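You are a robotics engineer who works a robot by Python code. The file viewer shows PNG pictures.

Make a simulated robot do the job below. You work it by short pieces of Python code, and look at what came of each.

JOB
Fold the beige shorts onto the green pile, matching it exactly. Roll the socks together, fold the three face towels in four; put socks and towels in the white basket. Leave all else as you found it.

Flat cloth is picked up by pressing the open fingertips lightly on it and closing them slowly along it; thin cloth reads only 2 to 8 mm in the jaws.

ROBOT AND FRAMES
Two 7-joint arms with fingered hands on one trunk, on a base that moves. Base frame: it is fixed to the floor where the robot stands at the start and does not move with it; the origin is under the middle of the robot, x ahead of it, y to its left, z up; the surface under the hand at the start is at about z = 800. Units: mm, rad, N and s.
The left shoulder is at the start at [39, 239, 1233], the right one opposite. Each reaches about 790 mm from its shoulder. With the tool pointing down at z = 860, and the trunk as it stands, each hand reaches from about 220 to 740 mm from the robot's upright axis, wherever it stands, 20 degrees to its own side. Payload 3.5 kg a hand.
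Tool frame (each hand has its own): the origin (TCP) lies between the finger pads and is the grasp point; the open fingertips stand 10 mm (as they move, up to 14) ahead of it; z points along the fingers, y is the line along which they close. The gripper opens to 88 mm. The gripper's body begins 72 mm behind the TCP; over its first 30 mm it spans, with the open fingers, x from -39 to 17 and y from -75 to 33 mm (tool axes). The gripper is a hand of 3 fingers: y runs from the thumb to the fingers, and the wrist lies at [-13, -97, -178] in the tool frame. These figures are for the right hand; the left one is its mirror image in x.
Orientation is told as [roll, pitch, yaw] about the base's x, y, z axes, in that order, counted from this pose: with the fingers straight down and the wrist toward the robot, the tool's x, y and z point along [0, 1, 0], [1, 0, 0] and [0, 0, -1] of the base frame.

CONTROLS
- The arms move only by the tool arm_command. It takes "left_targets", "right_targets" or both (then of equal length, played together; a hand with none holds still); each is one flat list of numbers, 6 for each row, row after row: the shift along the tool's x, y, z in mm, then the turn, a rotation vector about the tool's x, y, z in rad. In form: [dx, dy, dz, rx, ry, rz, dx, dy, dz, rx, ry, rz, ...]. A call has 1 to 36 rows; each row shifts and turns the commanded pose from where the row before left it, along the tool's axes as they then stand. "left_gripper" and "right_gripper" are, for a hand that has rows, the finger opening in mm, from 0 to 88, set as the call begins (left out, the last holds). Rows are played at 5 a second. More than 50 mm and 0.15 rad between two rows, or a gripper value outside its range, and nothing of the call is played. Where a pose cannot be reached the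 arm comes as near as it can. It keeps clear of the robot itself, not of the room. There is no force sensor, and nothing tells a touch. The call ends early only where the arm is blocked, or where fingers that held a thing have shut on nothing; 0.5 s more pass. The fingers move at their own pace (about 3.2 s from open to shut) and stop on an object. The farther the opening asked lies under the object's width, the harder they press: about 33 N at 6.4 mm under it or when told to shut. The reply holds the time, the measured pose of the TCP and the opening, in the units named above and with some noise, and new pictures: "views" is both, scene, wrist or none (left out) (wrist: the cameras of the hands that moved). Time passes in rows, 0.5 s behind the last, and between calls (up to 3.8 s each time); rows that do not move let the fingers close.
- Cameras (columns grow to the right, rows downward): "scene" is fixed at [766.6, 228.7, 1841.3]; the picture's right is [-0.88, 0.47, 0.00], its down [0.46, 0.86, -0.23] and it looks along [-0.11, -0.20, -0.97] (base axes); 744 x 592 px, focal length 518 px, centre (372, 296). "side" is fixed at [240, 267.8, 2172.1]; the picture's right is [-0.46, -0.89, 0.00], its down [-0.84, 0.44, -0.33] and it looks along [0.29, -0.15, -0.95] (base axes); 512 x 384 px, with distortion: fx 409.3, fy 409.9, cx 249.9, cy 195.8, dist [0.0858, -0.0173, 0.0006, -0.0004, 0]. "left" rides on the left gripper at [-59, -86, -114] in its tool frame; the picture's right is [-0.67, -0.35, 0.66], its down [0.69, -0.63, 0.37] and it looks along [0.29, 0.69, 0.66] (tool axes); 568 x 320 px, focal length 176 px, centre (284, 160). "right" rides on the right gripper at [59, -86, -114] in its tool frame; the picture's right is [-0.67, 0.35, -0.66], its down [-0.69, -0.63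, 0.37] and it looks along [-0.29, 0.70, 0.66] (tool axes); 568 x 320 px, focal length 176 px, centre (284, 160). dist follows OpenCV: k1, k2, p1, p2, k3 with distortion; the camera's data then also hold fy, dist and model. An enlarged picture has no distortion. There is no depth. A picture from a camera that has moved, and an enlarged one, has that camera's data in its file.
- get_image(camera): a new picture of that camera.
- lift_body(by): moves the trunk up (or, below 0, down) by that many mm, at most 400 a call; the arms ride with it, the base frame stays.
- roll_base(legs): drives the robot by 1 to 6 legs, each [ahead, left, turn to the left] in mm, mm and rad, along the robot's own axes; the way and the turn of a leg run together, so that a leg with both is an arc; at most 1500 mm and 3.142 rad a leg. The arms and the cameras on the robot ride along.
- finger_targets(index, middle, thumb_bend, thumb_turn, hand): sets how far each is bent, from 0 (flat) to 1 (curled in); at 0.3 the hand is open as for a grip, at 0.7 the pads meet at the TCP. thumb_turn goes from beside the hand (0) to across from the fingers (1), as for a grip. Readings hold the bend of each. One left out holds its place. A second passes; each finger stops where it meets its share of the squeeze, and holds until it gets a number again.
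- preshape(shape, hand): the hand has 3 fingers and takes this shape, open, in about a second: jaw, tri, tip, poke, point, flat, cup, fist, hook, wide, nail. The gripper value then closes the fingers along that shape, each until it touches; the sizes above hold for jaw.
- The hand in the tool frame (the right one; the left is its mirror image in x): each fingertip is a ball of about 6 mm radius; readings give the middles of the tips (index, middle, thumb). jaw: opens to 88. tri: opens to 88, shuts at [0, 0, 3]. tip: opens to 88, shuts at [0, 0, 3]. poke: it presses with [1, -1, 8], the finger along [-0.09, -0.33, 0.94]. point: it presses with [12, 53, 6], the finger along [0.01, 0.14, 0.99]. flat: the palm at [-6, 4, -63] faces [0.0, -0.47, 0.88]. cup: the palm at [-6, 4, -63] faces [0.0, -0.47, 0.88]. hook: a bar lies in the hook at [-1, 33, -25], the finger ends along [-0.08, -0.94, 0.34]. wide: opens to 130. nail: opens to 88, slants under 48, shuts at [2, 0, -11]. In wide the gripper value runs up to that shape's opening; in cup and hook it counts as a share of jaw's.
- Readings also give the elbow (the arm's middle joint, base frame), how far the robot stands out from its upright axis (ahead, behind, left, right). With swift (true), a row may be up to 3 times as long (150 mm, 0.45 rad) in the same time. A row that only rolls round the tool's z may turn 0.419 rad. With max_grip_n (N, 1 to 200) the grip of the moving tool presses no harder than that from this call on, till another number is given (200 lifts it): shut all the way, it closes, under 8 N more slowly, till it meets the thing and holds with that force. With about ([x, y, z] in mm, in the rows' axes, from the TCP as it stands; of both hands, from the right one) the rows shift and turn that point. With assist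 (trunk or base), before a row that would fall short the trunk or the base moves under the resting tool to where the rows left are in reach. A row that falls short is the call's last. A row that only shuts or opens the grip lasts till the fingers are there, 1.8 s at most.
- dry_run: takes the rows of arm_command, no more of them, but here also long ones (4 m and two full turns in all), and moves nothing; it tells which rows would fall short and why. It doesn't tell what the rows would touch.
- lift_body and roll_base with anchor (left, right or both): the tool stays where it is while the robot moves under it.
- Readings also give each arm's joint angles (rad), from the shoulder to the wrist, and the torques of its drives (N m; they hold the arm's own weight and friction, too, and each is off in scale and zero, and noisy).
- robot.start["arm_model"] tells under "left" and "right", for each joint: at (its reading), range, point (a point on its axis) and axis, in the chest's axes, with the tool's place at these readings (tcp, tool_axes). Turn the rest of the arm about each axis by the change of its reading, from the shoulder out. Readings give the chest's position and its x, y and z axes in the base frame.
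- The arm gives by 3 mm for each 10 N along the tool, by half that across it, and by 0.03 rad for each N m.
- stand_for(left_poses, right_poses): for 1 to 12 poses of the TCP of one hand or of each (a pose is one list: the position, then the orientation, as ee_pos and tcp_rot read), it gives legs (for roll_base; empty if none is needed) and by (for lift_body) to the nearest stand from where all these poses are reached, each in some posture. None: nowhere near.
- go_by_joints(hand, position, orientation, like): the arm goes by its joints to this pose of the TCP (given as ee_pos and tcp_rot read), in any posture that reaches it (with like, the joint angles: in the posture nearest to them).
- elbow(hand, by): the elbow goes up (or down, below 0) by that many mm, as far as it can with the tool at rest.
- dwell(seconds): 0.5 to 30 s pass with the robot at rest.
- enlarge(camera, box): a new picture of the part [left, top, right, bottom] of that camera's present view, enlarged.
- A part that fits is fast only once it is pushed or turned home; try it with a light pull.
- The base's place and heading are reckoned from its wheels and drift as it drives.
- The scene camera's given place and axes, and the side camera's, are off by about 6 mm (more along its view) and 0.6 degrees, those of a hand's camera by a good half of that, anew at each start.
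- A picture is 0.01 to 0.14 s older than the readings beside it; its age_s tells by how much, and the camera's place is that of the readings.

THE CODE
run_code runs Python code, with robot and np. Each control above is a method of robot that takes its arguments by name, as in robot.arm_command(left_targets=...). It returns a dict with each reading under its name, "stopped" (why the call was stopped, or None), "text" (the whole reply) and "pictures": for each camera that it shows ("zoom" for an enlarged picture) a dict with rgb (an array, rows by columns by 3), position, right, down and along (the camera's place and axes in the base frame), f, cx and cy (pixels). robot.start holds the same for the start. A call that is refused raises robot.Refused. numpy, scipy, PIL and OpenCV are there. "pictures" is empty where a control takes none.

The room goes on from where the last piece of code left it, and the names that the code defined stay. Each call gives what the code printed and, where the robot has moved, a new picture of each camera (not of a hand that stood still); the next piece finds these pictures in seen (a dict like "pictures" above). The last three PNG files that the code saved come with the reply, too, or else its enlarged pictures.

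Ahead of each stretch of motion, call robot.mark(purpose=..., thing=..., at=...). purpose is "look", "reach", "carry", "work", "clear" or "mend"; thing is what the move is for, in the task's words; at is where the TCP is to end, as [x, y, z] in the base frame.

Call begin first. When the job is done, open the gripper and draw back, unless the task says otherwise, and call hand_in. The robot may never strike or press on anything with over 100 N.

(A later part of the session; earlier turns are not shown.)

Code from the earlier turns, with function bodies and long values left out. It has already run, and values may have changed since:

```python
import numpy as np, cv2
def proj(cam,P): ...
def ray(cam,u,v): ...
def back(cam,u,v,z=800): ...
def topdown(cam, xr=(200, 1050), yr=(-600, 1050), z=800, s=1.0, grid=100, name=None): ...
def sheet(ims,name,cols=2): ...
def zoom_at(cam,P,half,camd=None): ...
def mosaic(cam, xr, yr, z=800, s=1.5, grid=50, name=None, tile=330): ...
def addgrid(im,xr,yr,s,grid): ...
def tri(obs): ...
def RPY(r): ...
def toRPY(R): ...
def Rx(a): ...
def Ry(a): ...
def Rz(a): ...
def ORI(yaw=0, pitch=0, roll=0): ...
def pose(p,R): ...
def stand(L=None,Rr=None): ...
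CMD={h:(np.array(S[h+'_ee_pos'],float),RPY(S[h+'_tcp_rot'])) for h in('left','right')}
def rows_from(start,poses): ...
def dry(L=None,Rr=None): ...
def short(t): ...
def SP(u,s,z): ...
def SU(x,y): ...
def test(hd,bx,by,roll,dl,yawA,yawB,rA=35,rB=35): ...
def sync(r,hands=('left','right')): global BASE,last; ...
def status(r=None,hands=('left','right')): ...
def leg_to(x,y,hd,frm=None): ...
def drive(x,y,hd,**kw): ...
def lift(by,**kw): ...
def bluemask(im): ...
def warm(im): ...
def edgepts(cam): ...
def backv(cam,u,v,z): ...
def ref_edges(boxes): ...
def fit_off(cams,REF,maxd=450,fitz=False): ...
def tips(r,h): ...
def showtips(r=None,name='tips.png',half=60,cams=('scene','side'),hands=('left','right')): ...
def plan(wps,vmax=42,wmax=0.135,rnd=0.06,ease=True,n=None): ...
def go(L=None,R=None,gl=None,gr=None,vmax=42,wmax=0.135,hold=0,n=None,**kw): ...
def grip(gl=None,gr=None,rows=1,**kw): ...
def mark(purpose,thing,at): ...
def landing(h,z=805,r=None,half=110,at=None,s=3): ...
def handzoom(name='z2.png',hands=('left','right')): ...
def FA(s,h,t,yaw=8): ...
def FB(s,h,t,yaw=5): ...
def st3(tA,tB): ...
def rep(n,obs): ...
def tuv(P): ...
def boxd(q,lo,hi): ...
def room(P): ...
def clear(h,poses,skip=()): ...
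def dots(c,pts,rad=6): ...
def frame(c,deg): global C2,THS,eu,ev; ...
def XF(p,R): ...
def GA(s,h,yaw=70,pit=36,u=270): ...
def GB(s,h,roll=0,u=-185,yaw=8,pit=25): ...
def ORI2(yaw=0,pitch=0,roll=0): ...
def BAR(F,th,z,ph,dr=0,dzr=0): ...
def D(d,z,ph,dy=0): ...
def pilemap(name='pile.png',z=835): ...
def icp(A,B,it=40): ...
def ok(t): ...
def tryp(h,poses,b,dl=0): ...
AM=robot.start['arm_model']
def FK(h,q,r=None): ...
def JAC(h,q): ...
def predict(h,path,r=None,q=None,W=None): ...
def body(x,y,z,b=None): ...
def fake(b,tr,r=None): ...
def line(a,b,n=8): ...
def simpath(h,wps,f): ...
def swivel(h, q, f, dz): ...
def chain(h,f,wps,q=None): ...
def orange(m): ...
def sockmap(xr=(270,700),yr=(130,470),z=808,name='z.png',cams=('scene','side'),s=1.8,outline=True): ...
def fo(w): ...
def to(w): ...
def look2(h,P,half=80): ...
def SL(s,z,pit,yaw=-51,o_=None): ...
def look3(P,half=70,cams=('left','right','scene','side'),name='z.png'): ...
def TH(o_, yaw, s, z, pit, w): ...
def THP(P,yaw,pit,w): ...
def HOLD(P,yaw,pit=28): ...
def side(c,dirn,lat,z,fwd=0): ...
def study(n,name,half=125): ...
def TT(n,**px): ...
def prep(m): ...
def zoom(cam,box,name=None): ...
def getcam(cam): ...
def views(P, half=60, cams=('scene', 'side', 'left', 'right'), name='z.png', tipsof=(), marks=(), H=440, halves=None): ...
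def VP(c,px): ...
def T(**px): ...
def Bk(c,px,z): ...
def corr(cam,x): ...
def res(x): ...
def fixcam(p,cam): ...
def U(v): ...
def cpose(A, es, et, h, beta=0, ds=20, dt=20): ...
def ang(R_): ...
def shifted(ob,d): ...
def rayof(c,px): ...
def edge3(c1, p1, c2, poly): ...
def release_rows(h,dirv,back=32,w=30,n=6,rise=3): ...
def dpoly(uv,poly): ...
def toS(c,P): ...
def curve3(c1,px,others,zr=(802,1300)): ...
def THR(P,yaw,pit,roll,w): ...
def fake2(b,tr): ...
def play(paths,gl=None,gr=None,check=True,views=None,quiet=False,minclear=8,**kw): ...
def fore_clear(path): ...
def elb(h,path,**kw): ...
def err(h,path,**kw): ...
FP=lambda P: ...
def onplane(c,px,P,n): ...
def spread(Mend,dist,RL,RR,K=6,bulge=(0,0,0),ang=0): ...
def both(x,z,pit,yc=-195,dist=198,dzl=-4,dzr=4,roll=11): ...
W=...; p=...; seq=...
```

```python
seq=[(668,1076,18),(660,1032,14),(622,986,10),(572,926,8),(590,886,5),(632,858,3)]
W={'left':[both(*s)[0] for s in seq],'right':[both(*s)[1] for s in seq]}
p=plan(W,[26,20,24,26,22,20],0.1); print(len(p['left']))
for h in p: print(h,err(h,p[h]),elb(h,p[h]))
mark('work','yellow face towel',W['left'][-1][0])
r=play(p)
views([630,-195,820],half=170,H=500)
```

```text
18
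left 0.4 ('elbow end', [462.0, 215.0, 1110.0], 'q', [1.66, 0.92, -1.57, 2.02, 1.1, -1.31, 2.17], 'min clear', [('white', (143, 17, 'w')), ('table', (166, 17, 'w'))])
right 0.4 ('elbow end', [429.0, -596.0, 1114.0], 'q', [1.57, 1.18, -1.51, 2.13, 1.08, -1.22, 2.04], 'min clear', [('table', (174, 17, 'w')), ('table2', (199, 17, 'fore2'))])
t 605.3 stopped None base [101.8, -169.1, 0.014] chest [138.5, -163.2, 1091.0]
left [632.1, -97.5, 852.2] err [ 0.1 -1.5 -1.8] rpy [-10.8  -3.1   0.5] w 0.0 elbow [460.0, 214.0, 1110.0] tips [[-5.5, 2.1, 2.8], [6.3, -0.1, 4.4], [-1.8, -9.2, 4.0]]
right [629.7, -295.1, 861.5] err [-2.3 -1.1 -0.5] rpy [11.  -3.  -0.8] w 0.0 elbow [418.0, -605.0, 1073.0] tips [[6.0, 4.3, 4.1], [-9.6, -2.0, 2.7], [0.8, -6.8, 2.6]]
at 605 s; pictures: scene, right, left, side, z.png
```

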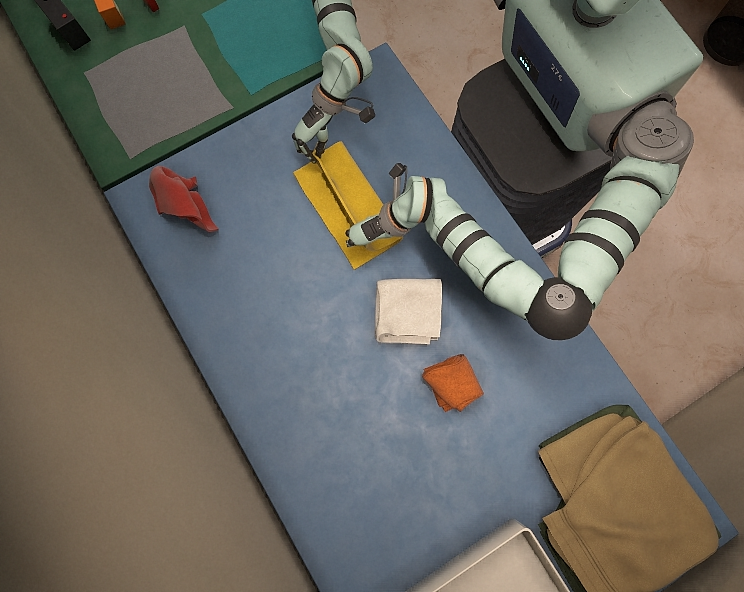

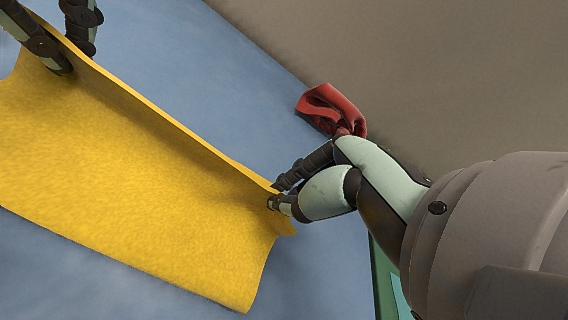

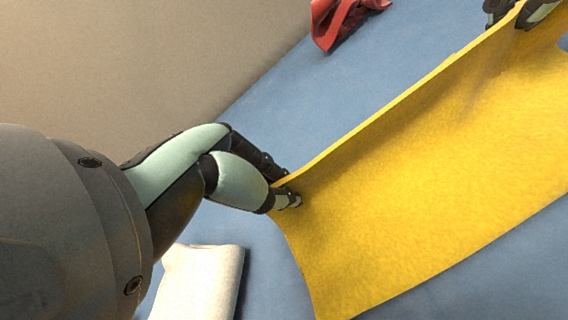

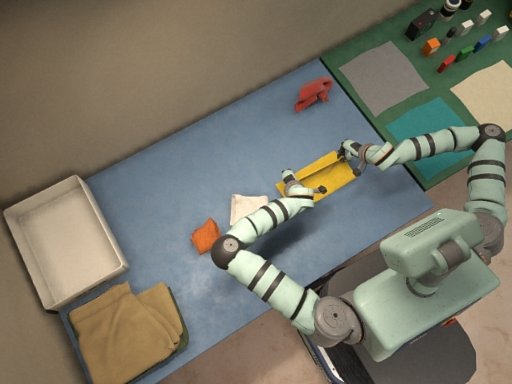

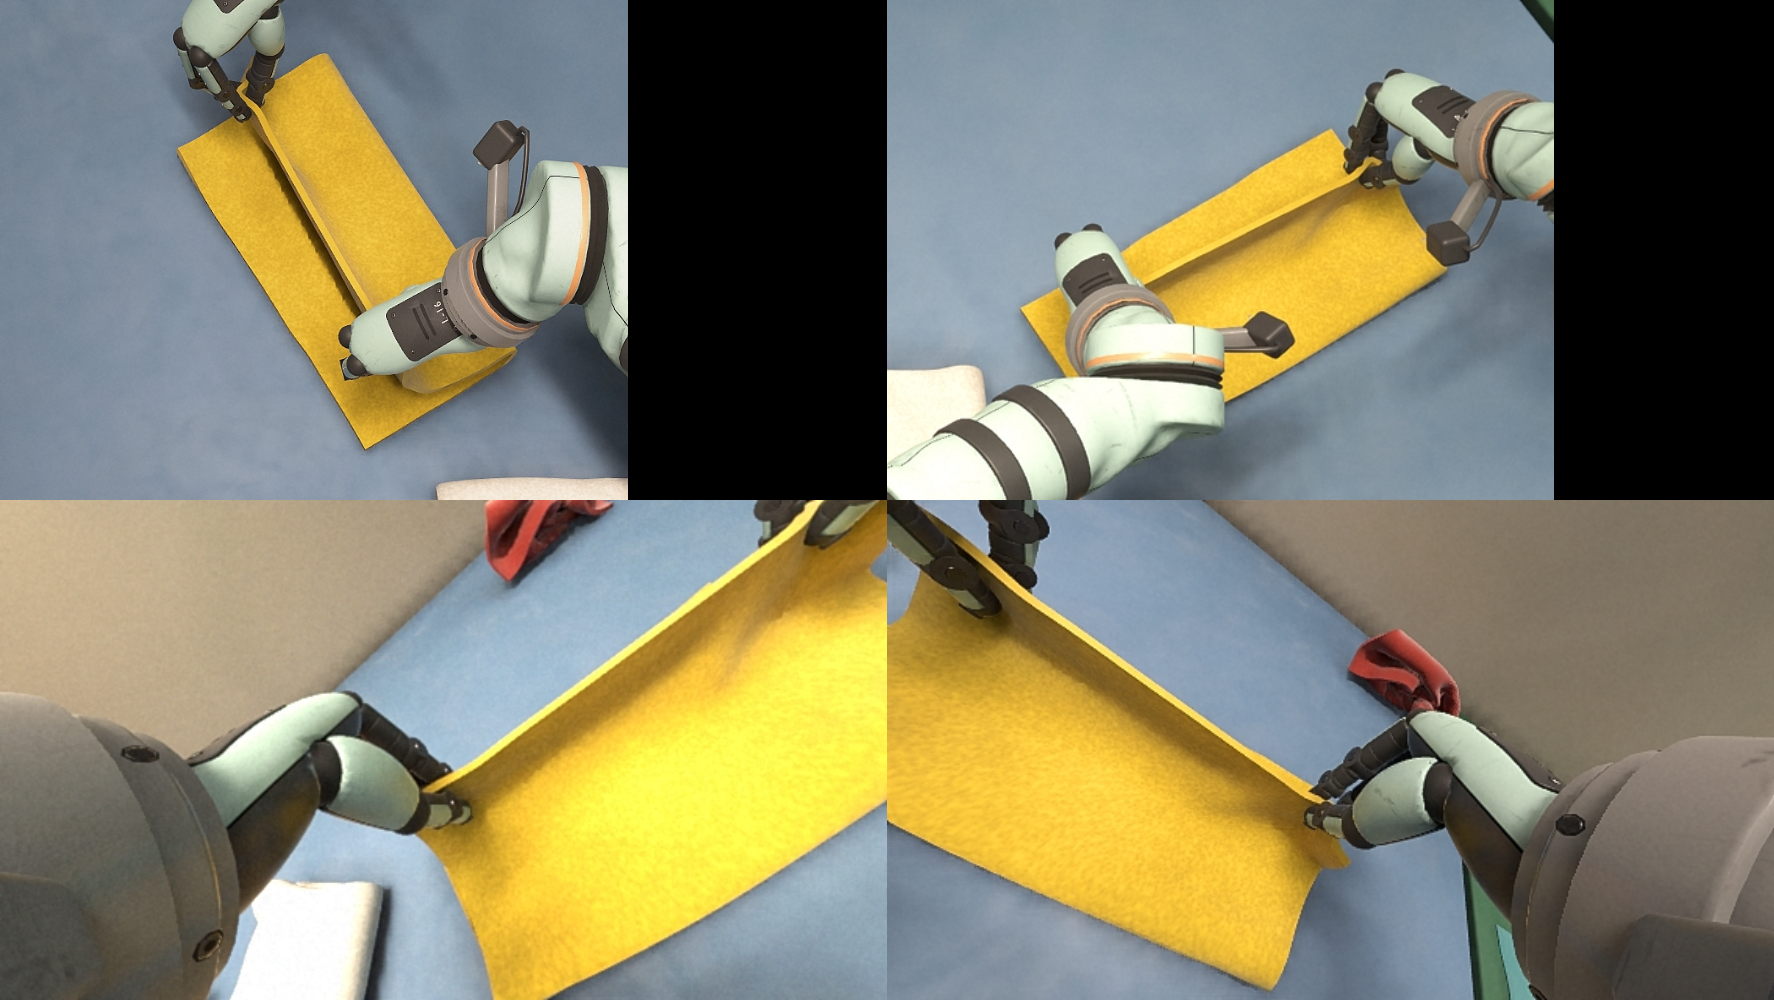

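```python
print('FL',Bk('scene',(365,448),804),Bk('side',(1021,309),804),'FR',Bk('scene',(177,150),806),Bk('side',(1332,129),806),T(scene=(177,150),side=(1332,129)))
print('NL',Bk('scene',(517,350),808),'NR',Bk('scene',(327,54),808),Bk('right',(1272,990),806),Bk('left',(497,1000),808))
print('mid far',Bk('scene',(270,300),804),Bk('side',(1190,213),804))
views([630,-85,850],half=45,H=500,name='a.png',cams=('scene','side','left','right'),tipsof=('left',))
views([630,-305,850],half=45,H=500,name='b.png',cams=('scene','side','left','right'),tipsof=('right',))
```

```text
FL [663.7 -59.8 804. ] [662.  -57.4 804. ] FR [ 679.1 -314.8  806. ] [ 678.7 -312.8  806. ] (array([ 678.9, -313.7,  806.2]), [0.9, 0.9])
NL [540.6 -71.2 808. ] NR [ 552.1 -330.   808. ] [ 556.7 -328.1  806. ] [554.9 -61.5 808. ]
mid far [ 672.1 -184.6  804. ] [ 670.1 -194.1  804. ]
at 605 s; pictures: a.png, b.png
```

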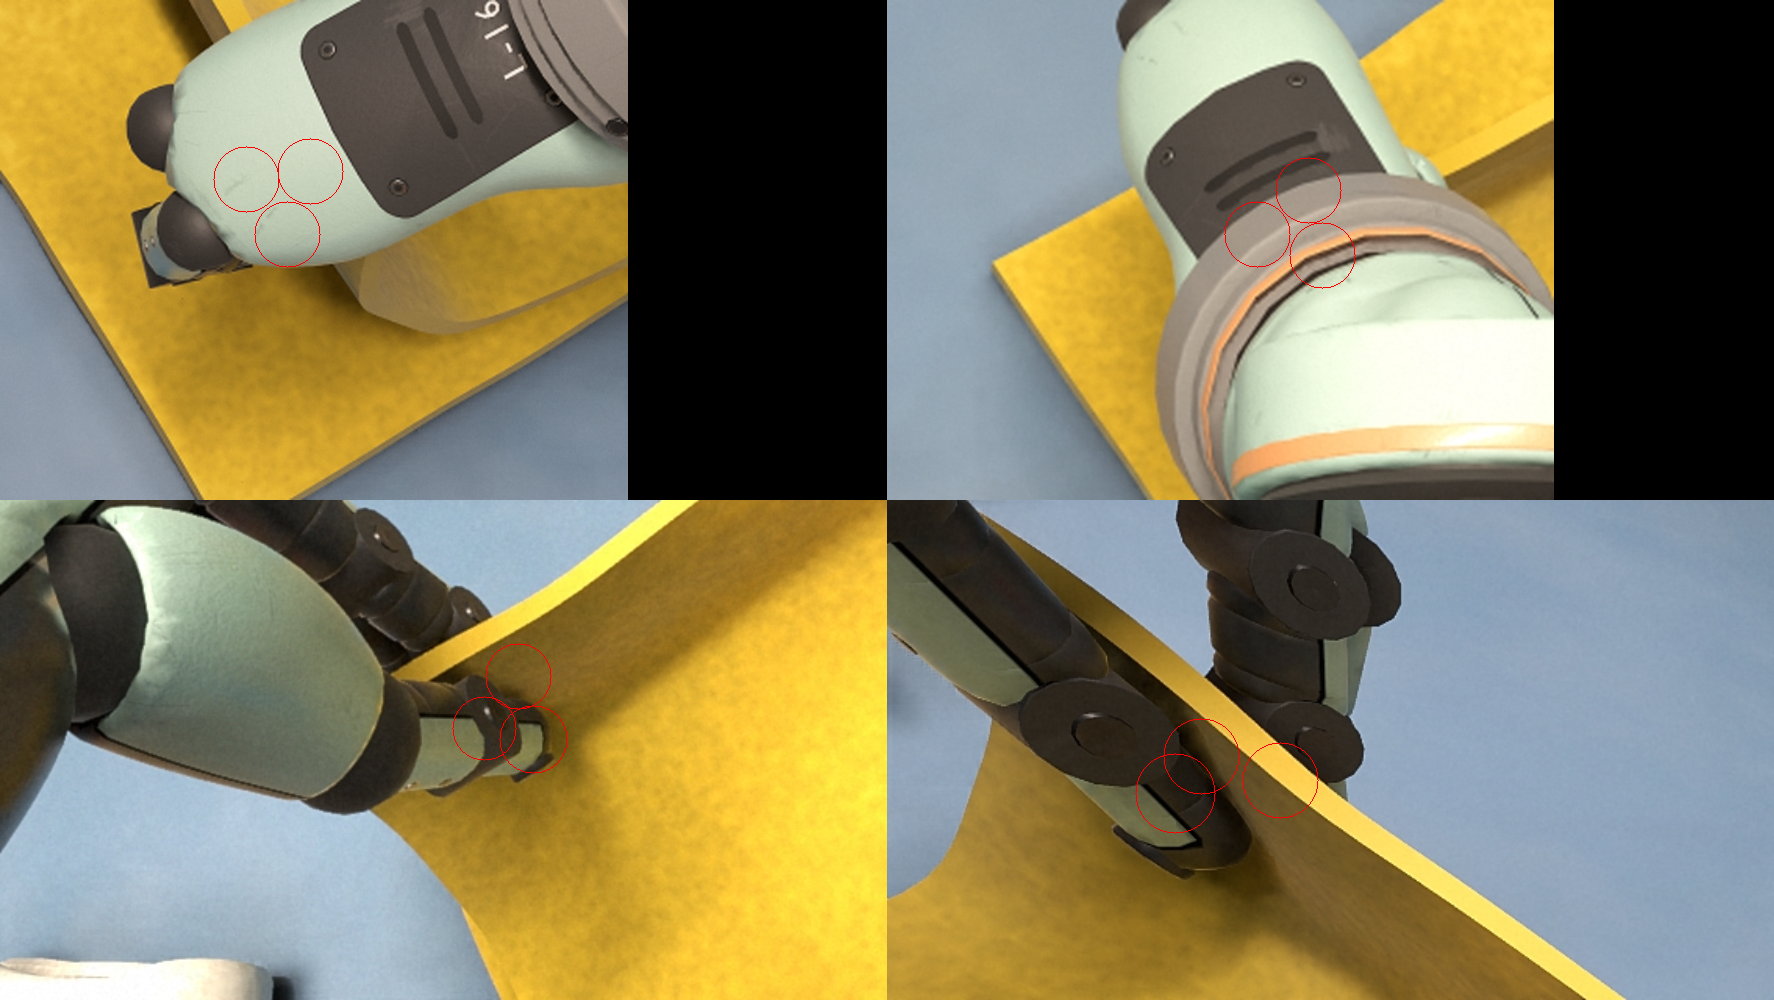

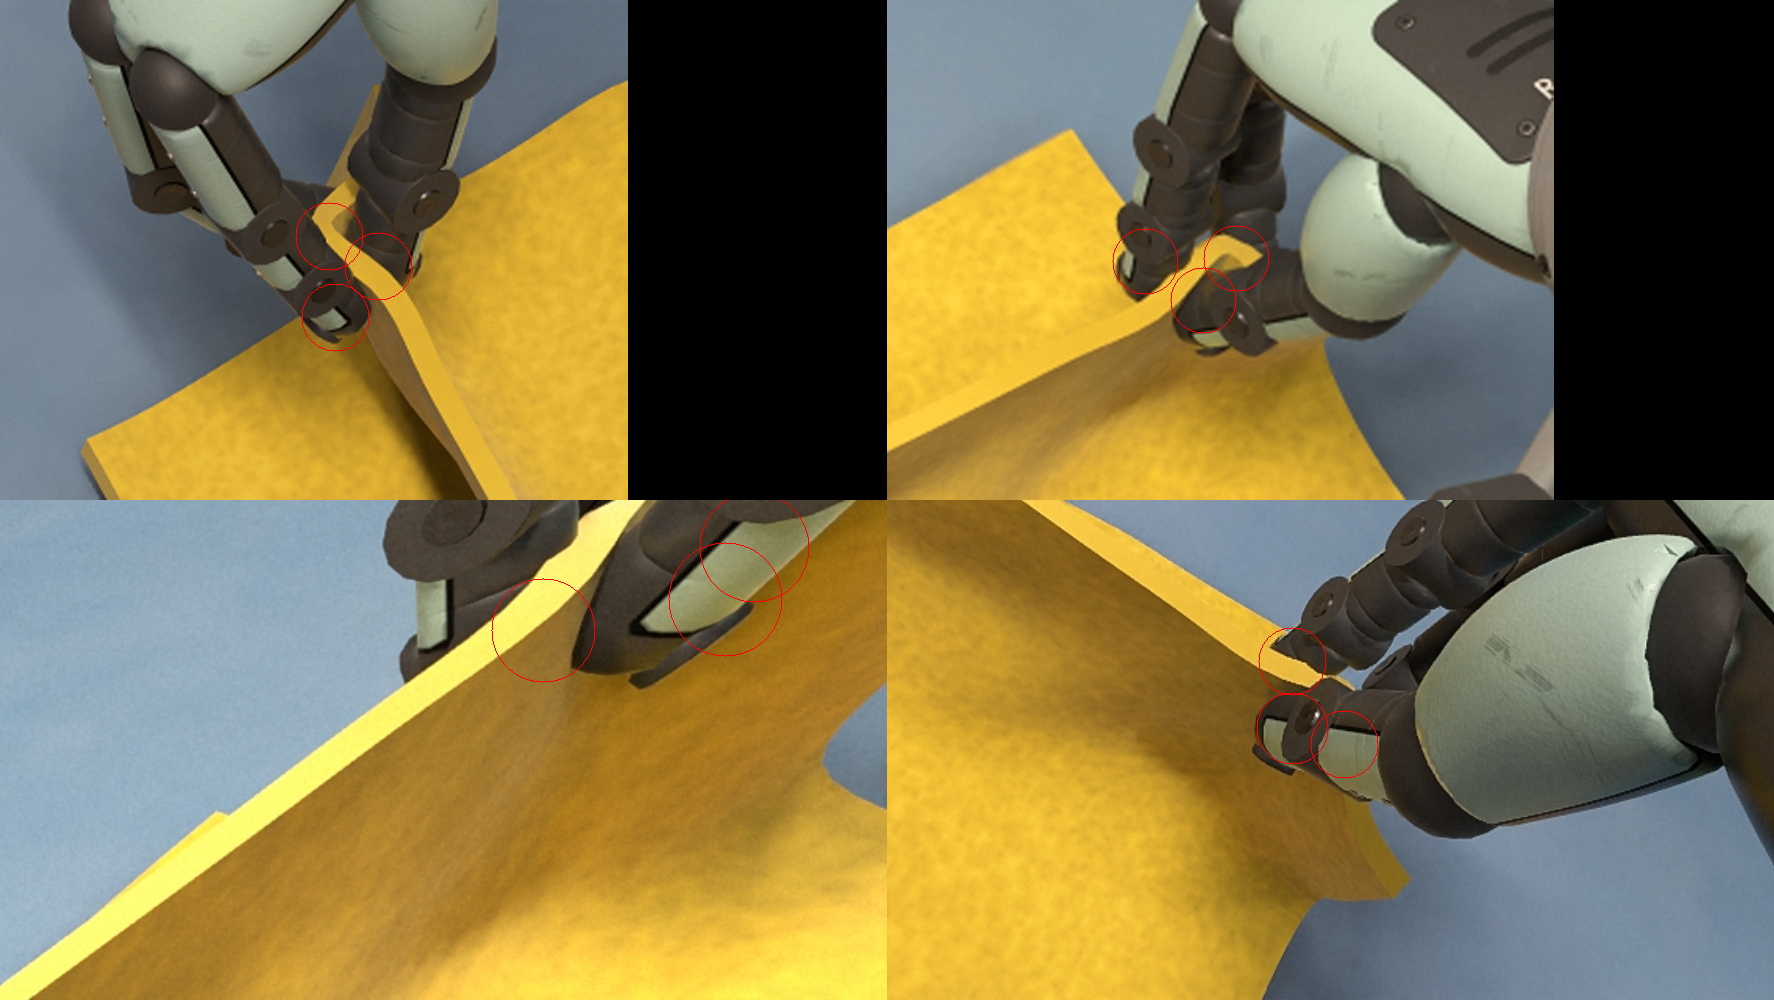

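```python
OL=lambda pit:ORI(3.5,pit,-11); OR_=lambda pit:ORI(3.5,pit,11)
WL=[((585,-97,897),OL(4)),((556,-98,918),OL(5)),((575,-96,881),OL(4)),((616,-92,853),OL(2)),((645,-87,822),OL(0))]
WR=[((590,-295,905),OR_(4)),((565,-296,926),OR_(5)),((585,-294,889),OR_(4)),((629,-290,859),OR_(2)),((665,-284.5,820),OR_(0))]
p=plan({'left':WL,'right':WR},[28,18,20,22,16],0.1); print(len(p['left']))
for h in p: print(h,err(h,p[h]),elb(h,p[h]))
mark('work','yellow face towel',WL[-1][0])
r=play(p)
views([620,-195,810],half=160,H=500)
```

```text
14
left 0.3 ('elbow end', [464.0, 211.0, 1093.0], 'q', [1.61, 0.89, -1.58, 1.92, 1.09, -1.25, 2.15], 'min clear', [('white', (116, 13, 'w')), ('table', (139, 13, 'w'))])
right 0.3 ('elbow end', [435.0, -584.0, 1049.0], 'q', [1.32, 1.04, -1.27, 1.9, 1.1, -1.18, 1.72], 'min clear', [('table', (137, 13, 'w')), ('table2', (155, 13, 'fore1'))])
t 608.6 stopped None base [101.8, -169.1, 0.014] chest [139.1, -163.1, 1089.4]
left [645.2, -88.1, 821.3] err [ 0.2 -1.1 -0.7] rpy [-10.7  -0.2   3.5] w 0.0 elbow [463.0, 209.0, 1097.0] tips [[-5.5, 2.1, 2.8], [6.3, -0.1, 4.4], [-0.3, -10.8, 3.5]]
right [662.8, -284.9, 819.9] err [-2.2 -0.4 -0.1] rpy [11.2 -0.1  3. ] w 0.0 elbow [432.0, -586.0, 1049.0] tips [[6.0, 4.3, 4.1], [-9.6, -2.0, 2.7], [0.8, -6.8, 2.6]]
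at 609 s; pictures: scene, right, left, side, z.png
```

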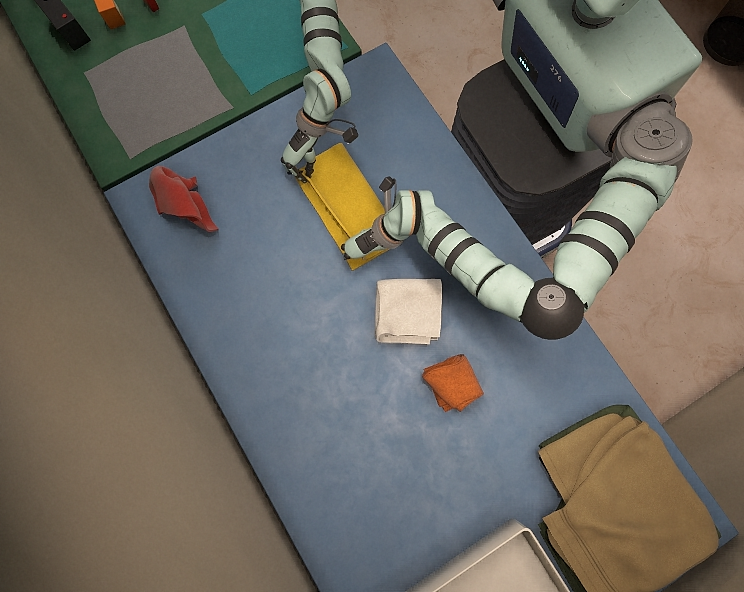

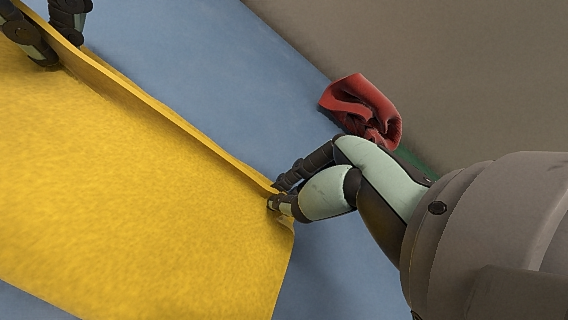

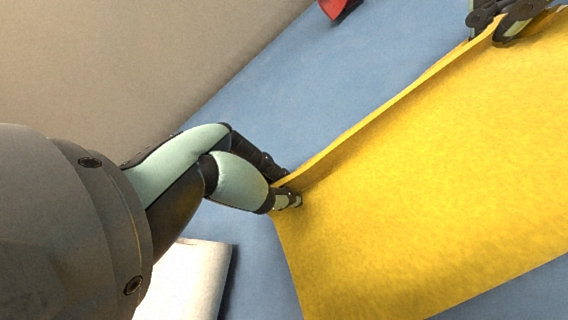

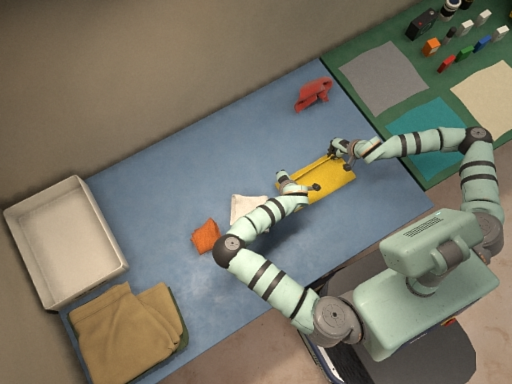

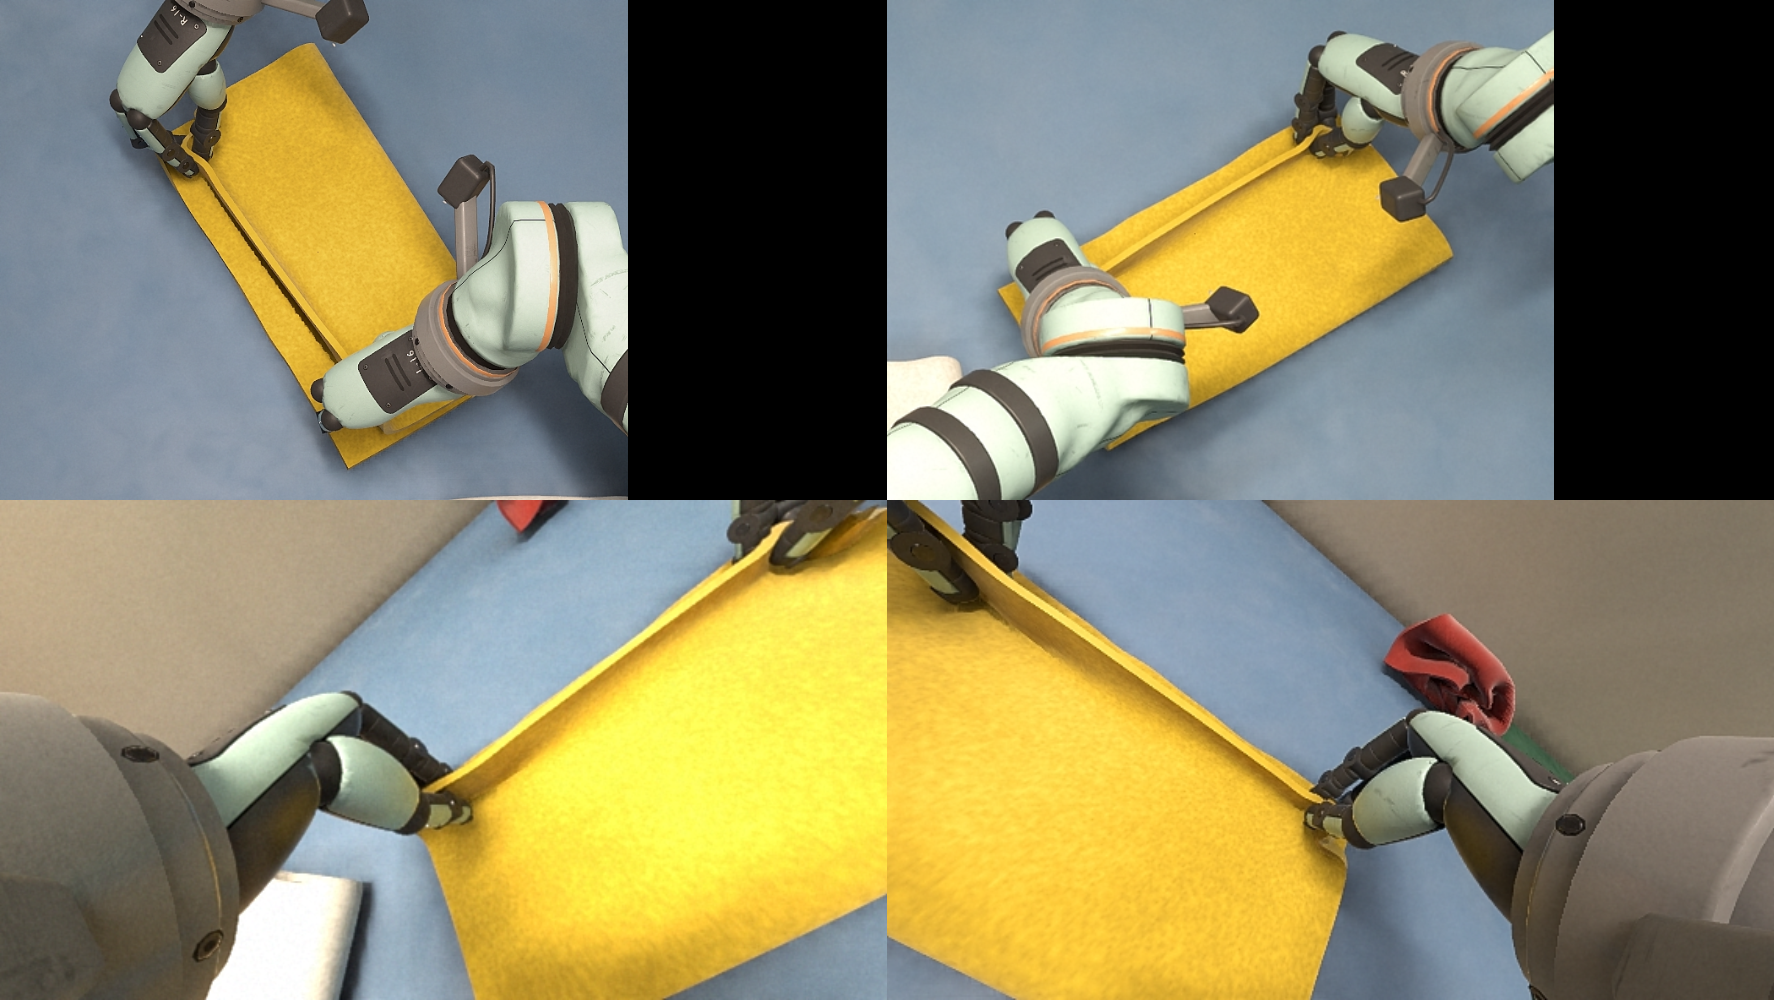

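```python
dv=Rz(3.5)@np.array([1.,0,0])
pa={h:release_rows(h,dv,back=11,w=28,n=5,rise=2) for h in ('left','right')}
mark('clear','yellow face towel',pa['left'][-1][0])
r=play(pa,gl=28,gr=28,quiet=True)
pl=CMD['left'][0]; pr=CMD['right'][0]
WL=[(pl+[4,0,45],ORI(-5,0,-8)),((625,-110,905),ORI(-50,0,-2)),((608,-170,895),ORI(-86,0,0))]
WR=[(pr+[4,0,45],ORI(3.5,3,11)),((690,-350,930),ORI(3.5,15,8)),((705,-385,965),ORI(3.5,25,5))]
p=plan({'left':WL,'right':WR},36,0.135); print(len(p['left']))
for h in p: print(h,err(h,p[h]),elb(h,p[h]))
mark('reach','yellow face towel',(607,-193,814))
r=play(p,gl=64,gr=40)
views([610,-195,810],half=160,H=500)
```

```text
14
left 0.1 ('elbow end', [479.0, 179.0, 1107.0], 'q', [1.68, 0.79, -1.38, 1.64, 2.12, -0.99, -0.17], 'min clear', [('white', (125, 0, 'w')), ('table', (149, 0, 'w'))])
right 0.4 ('elbow end', [372.0, -647.0, 1111.0], 'q', [1.34, 1.4, -1.11, 2.1, 0.86, -1.12, 1.73], 'min clear', [('table', (146, 0, 'w')), ('table2', (162, 0, 'fore1'))])
t 614.0 stopped None base [101.8, -169.1, 0.014] chest [139.2, -163.6, 1089.3]
left [608.2, -171.7, 893.4] err [ 0.2 -1.7 -1.6] rpy [ -0.1   0.3 -86.1] w 62.6 elbow [477.0, 178.0, 1109.0] tips [[-5.3, 38.3, 3.1], [9.1, 36.4, 3.5], [-0.5, -37.7, 2.0]]
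right [702.7, -385.7, 964.3] err [-2.3 -0.7 -0.7] rpy [  5.5 -24.9   1. ] w 36.7 elbow [368.0, -648.0, 1113.0] tips [[5.2, 25.8, 3.4], [-8.5, 25.6, 3.0], [-0.2, -25.5, 2.7]]
right not in view
at 614 s; pictures: scene, right, left, side, z.png
```

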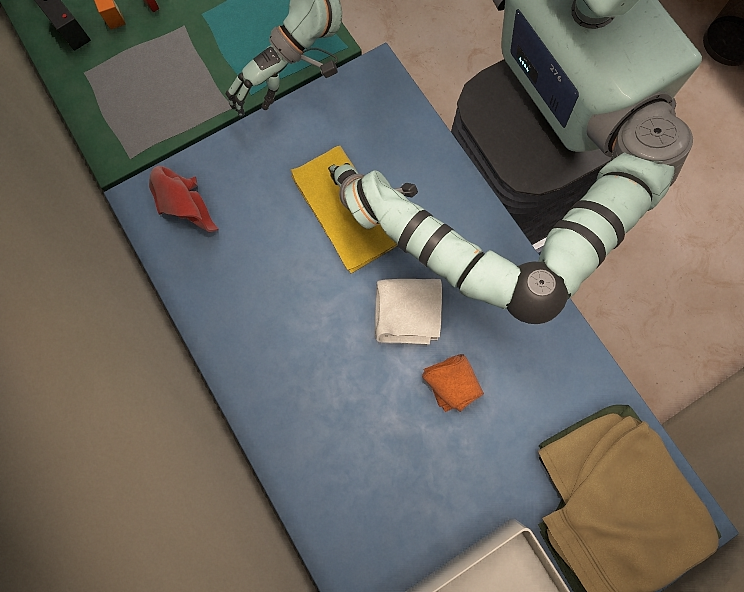

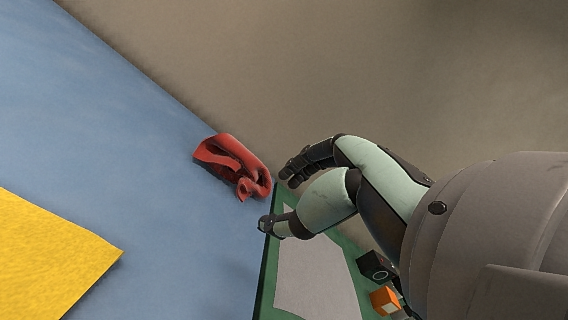

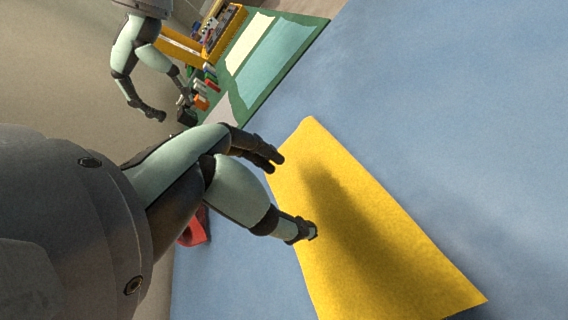

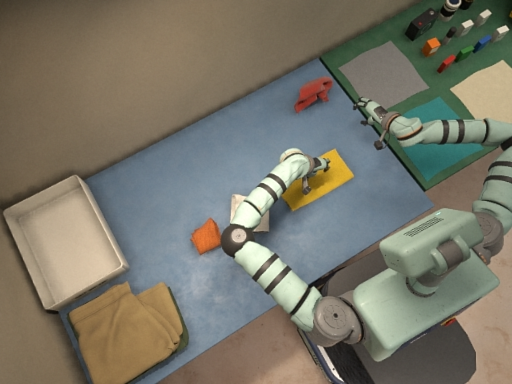

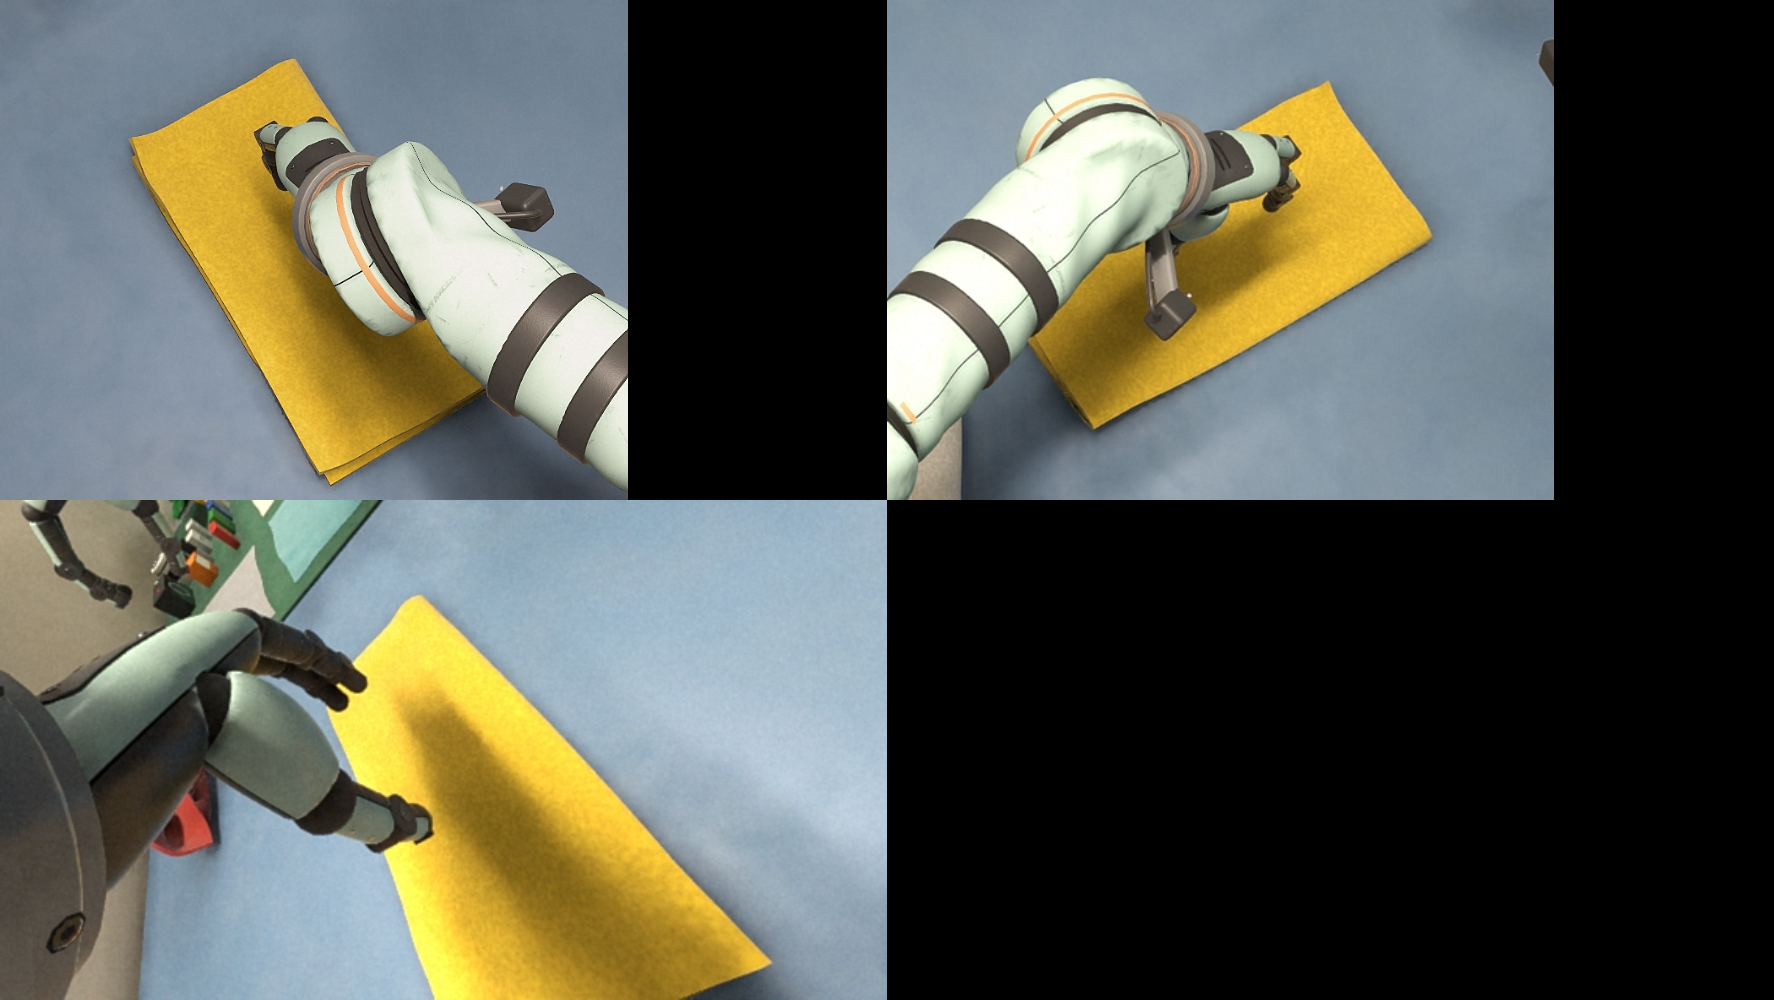

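```python
c={'FLtop':Bk('scene',(321,472),809),'FLbot':Bk('scene',(330,484),804),'FRtop':Bk('scene',(130,138),810),'FRbot':Bk('scene',(132,155),803),'FR2':Bk('side',(1329,81),810),'NR':Bk('scene',(294,59),810),'NR2':Bk('side',(1432,237),808),'NR3':Bk('left',(420,595),810),'NL':Bk('side',(1094,428),808),'NL2':Bk('left',(772,962),808)}
for k,v in c.items(): print(k,v)
```

```text
FLtop [675.5 -63.4 809. ]
FLbot [673.7 -55.2 804. ]
FRtop [ 680.5 -321.8  810. ]
FRbot [ 684. -314.  803.]
FR2 [ 682.7 -318.2  810. ]
NR [ 560.5 -321.7  810. ]
NR2 [ 558.2 -320.   808. ]
NR3 [ 561.4 -322.5  810. ]
NL [546.9 -64.  808. ]
NL2 [547.7 -63.7 808. ]
at 614 s; pictures: none, as the robot has not moved
```

```python
mark('reach','yellow face towel',(615,-189,813.5))
r=go(L=[((615,-189,840),ORI(-87.8,0,0)),((615,-189,813.5),ORI(-87.8,0,0))],vmax=[26,12],gl=64)
r=grip(gl=0,rows=4,max_grip_n=15)
views([615,-190,820],half=110,H=500)
```

```text
t 615.8 stopped None base [101.8, -169.1, 0.014] chest [138.3, -163.5, 1089.4]
left [615.1, -190.5, 814.6] err [ 0.1 -1.5  1.1] rpy [  0.    0.  -88.1] w 62.6 elbow [482.0, 152.0, 1053.0] tips [[-5.3, 38.3, 3.1], [9.1, 36.4, 3.5], [0.5, -39.2, 2.5]]
t 619.7 stopped None base [101.8, -169.1, 0.014] chest [138.1, -163.7, 1089.4]
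left [614.8, -190.8, 814.9] err [-0.2 -1.8  1.4] rpy [  0.    0.2 -88.1] w 2.0 elbow [482.0, 151.0, 1054.0] tips [[-6.0, 0.4, 3.3], [8.2, 2.1, 3.5], [-0.4, -16.0, 3.7]]
right not in view
at 620 s; pictures: scene, left, side, z.png
```

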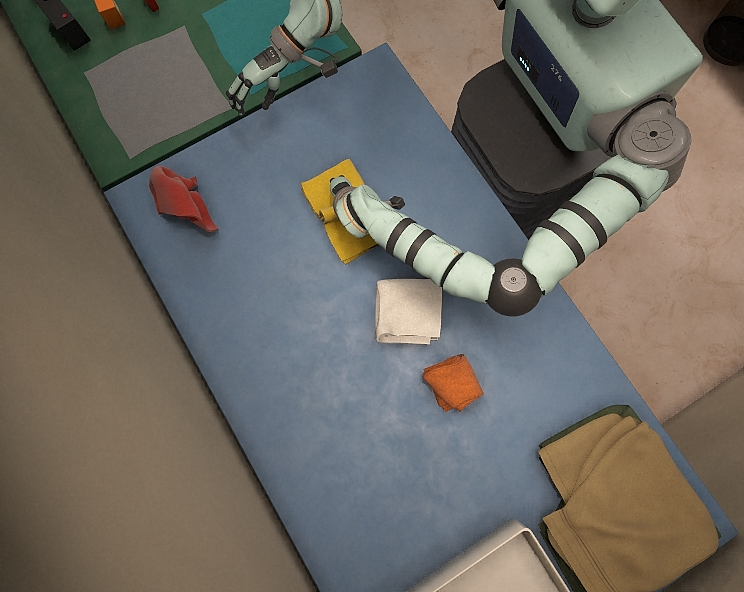

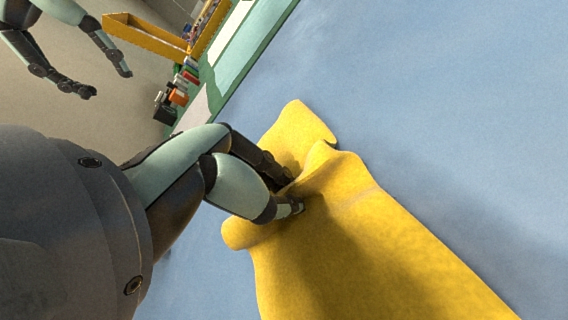

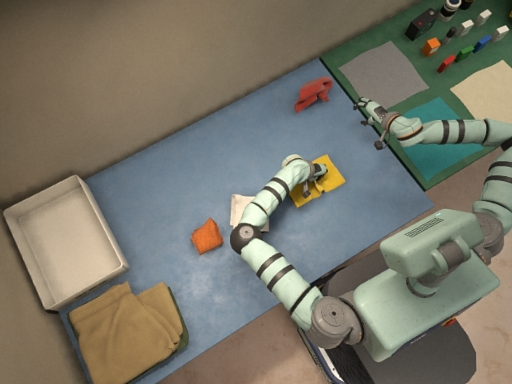

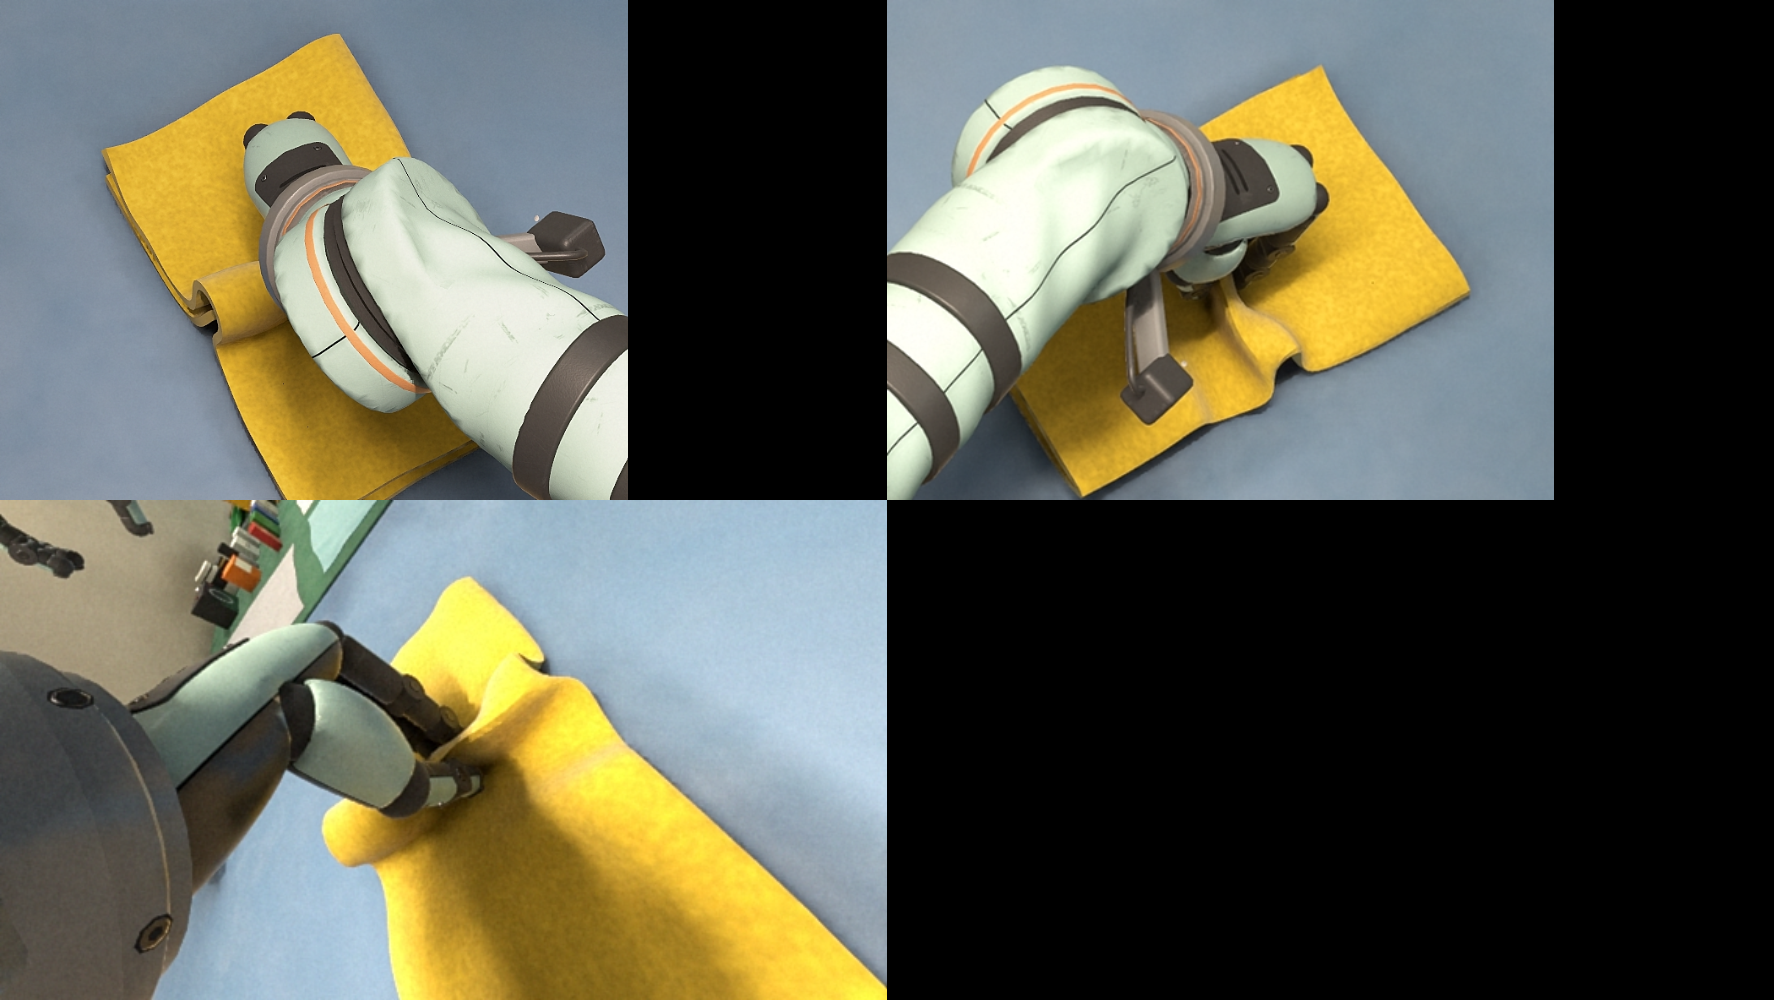

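```python
mark('work','yellow face towel',(617,-186,935))
r=go(L=[((617,-186,935),ORI(-87.8,0,0))],vmax=20,hold=1)
views([615,-185,870],half=110,H=500)
```

```text
t 622.3 stopped None base [101.8, -169.1, 0.014] chest [139.0, -163.7, 1090.3]
left [616.8, -187.0, 932.9] err [-0.2 -1.  -2.1] rpy [  0.    0.2 -88.1] w 0.0 elbow [482.0, 161.0, 1123.0] tips [[-6.0, 0.4, 3.3], [10.6, 0.3, 3.7], [-0.4, -16.0, 3.7]]
right not in view
at 623 s; pictures: scene, left, side, z.png
```

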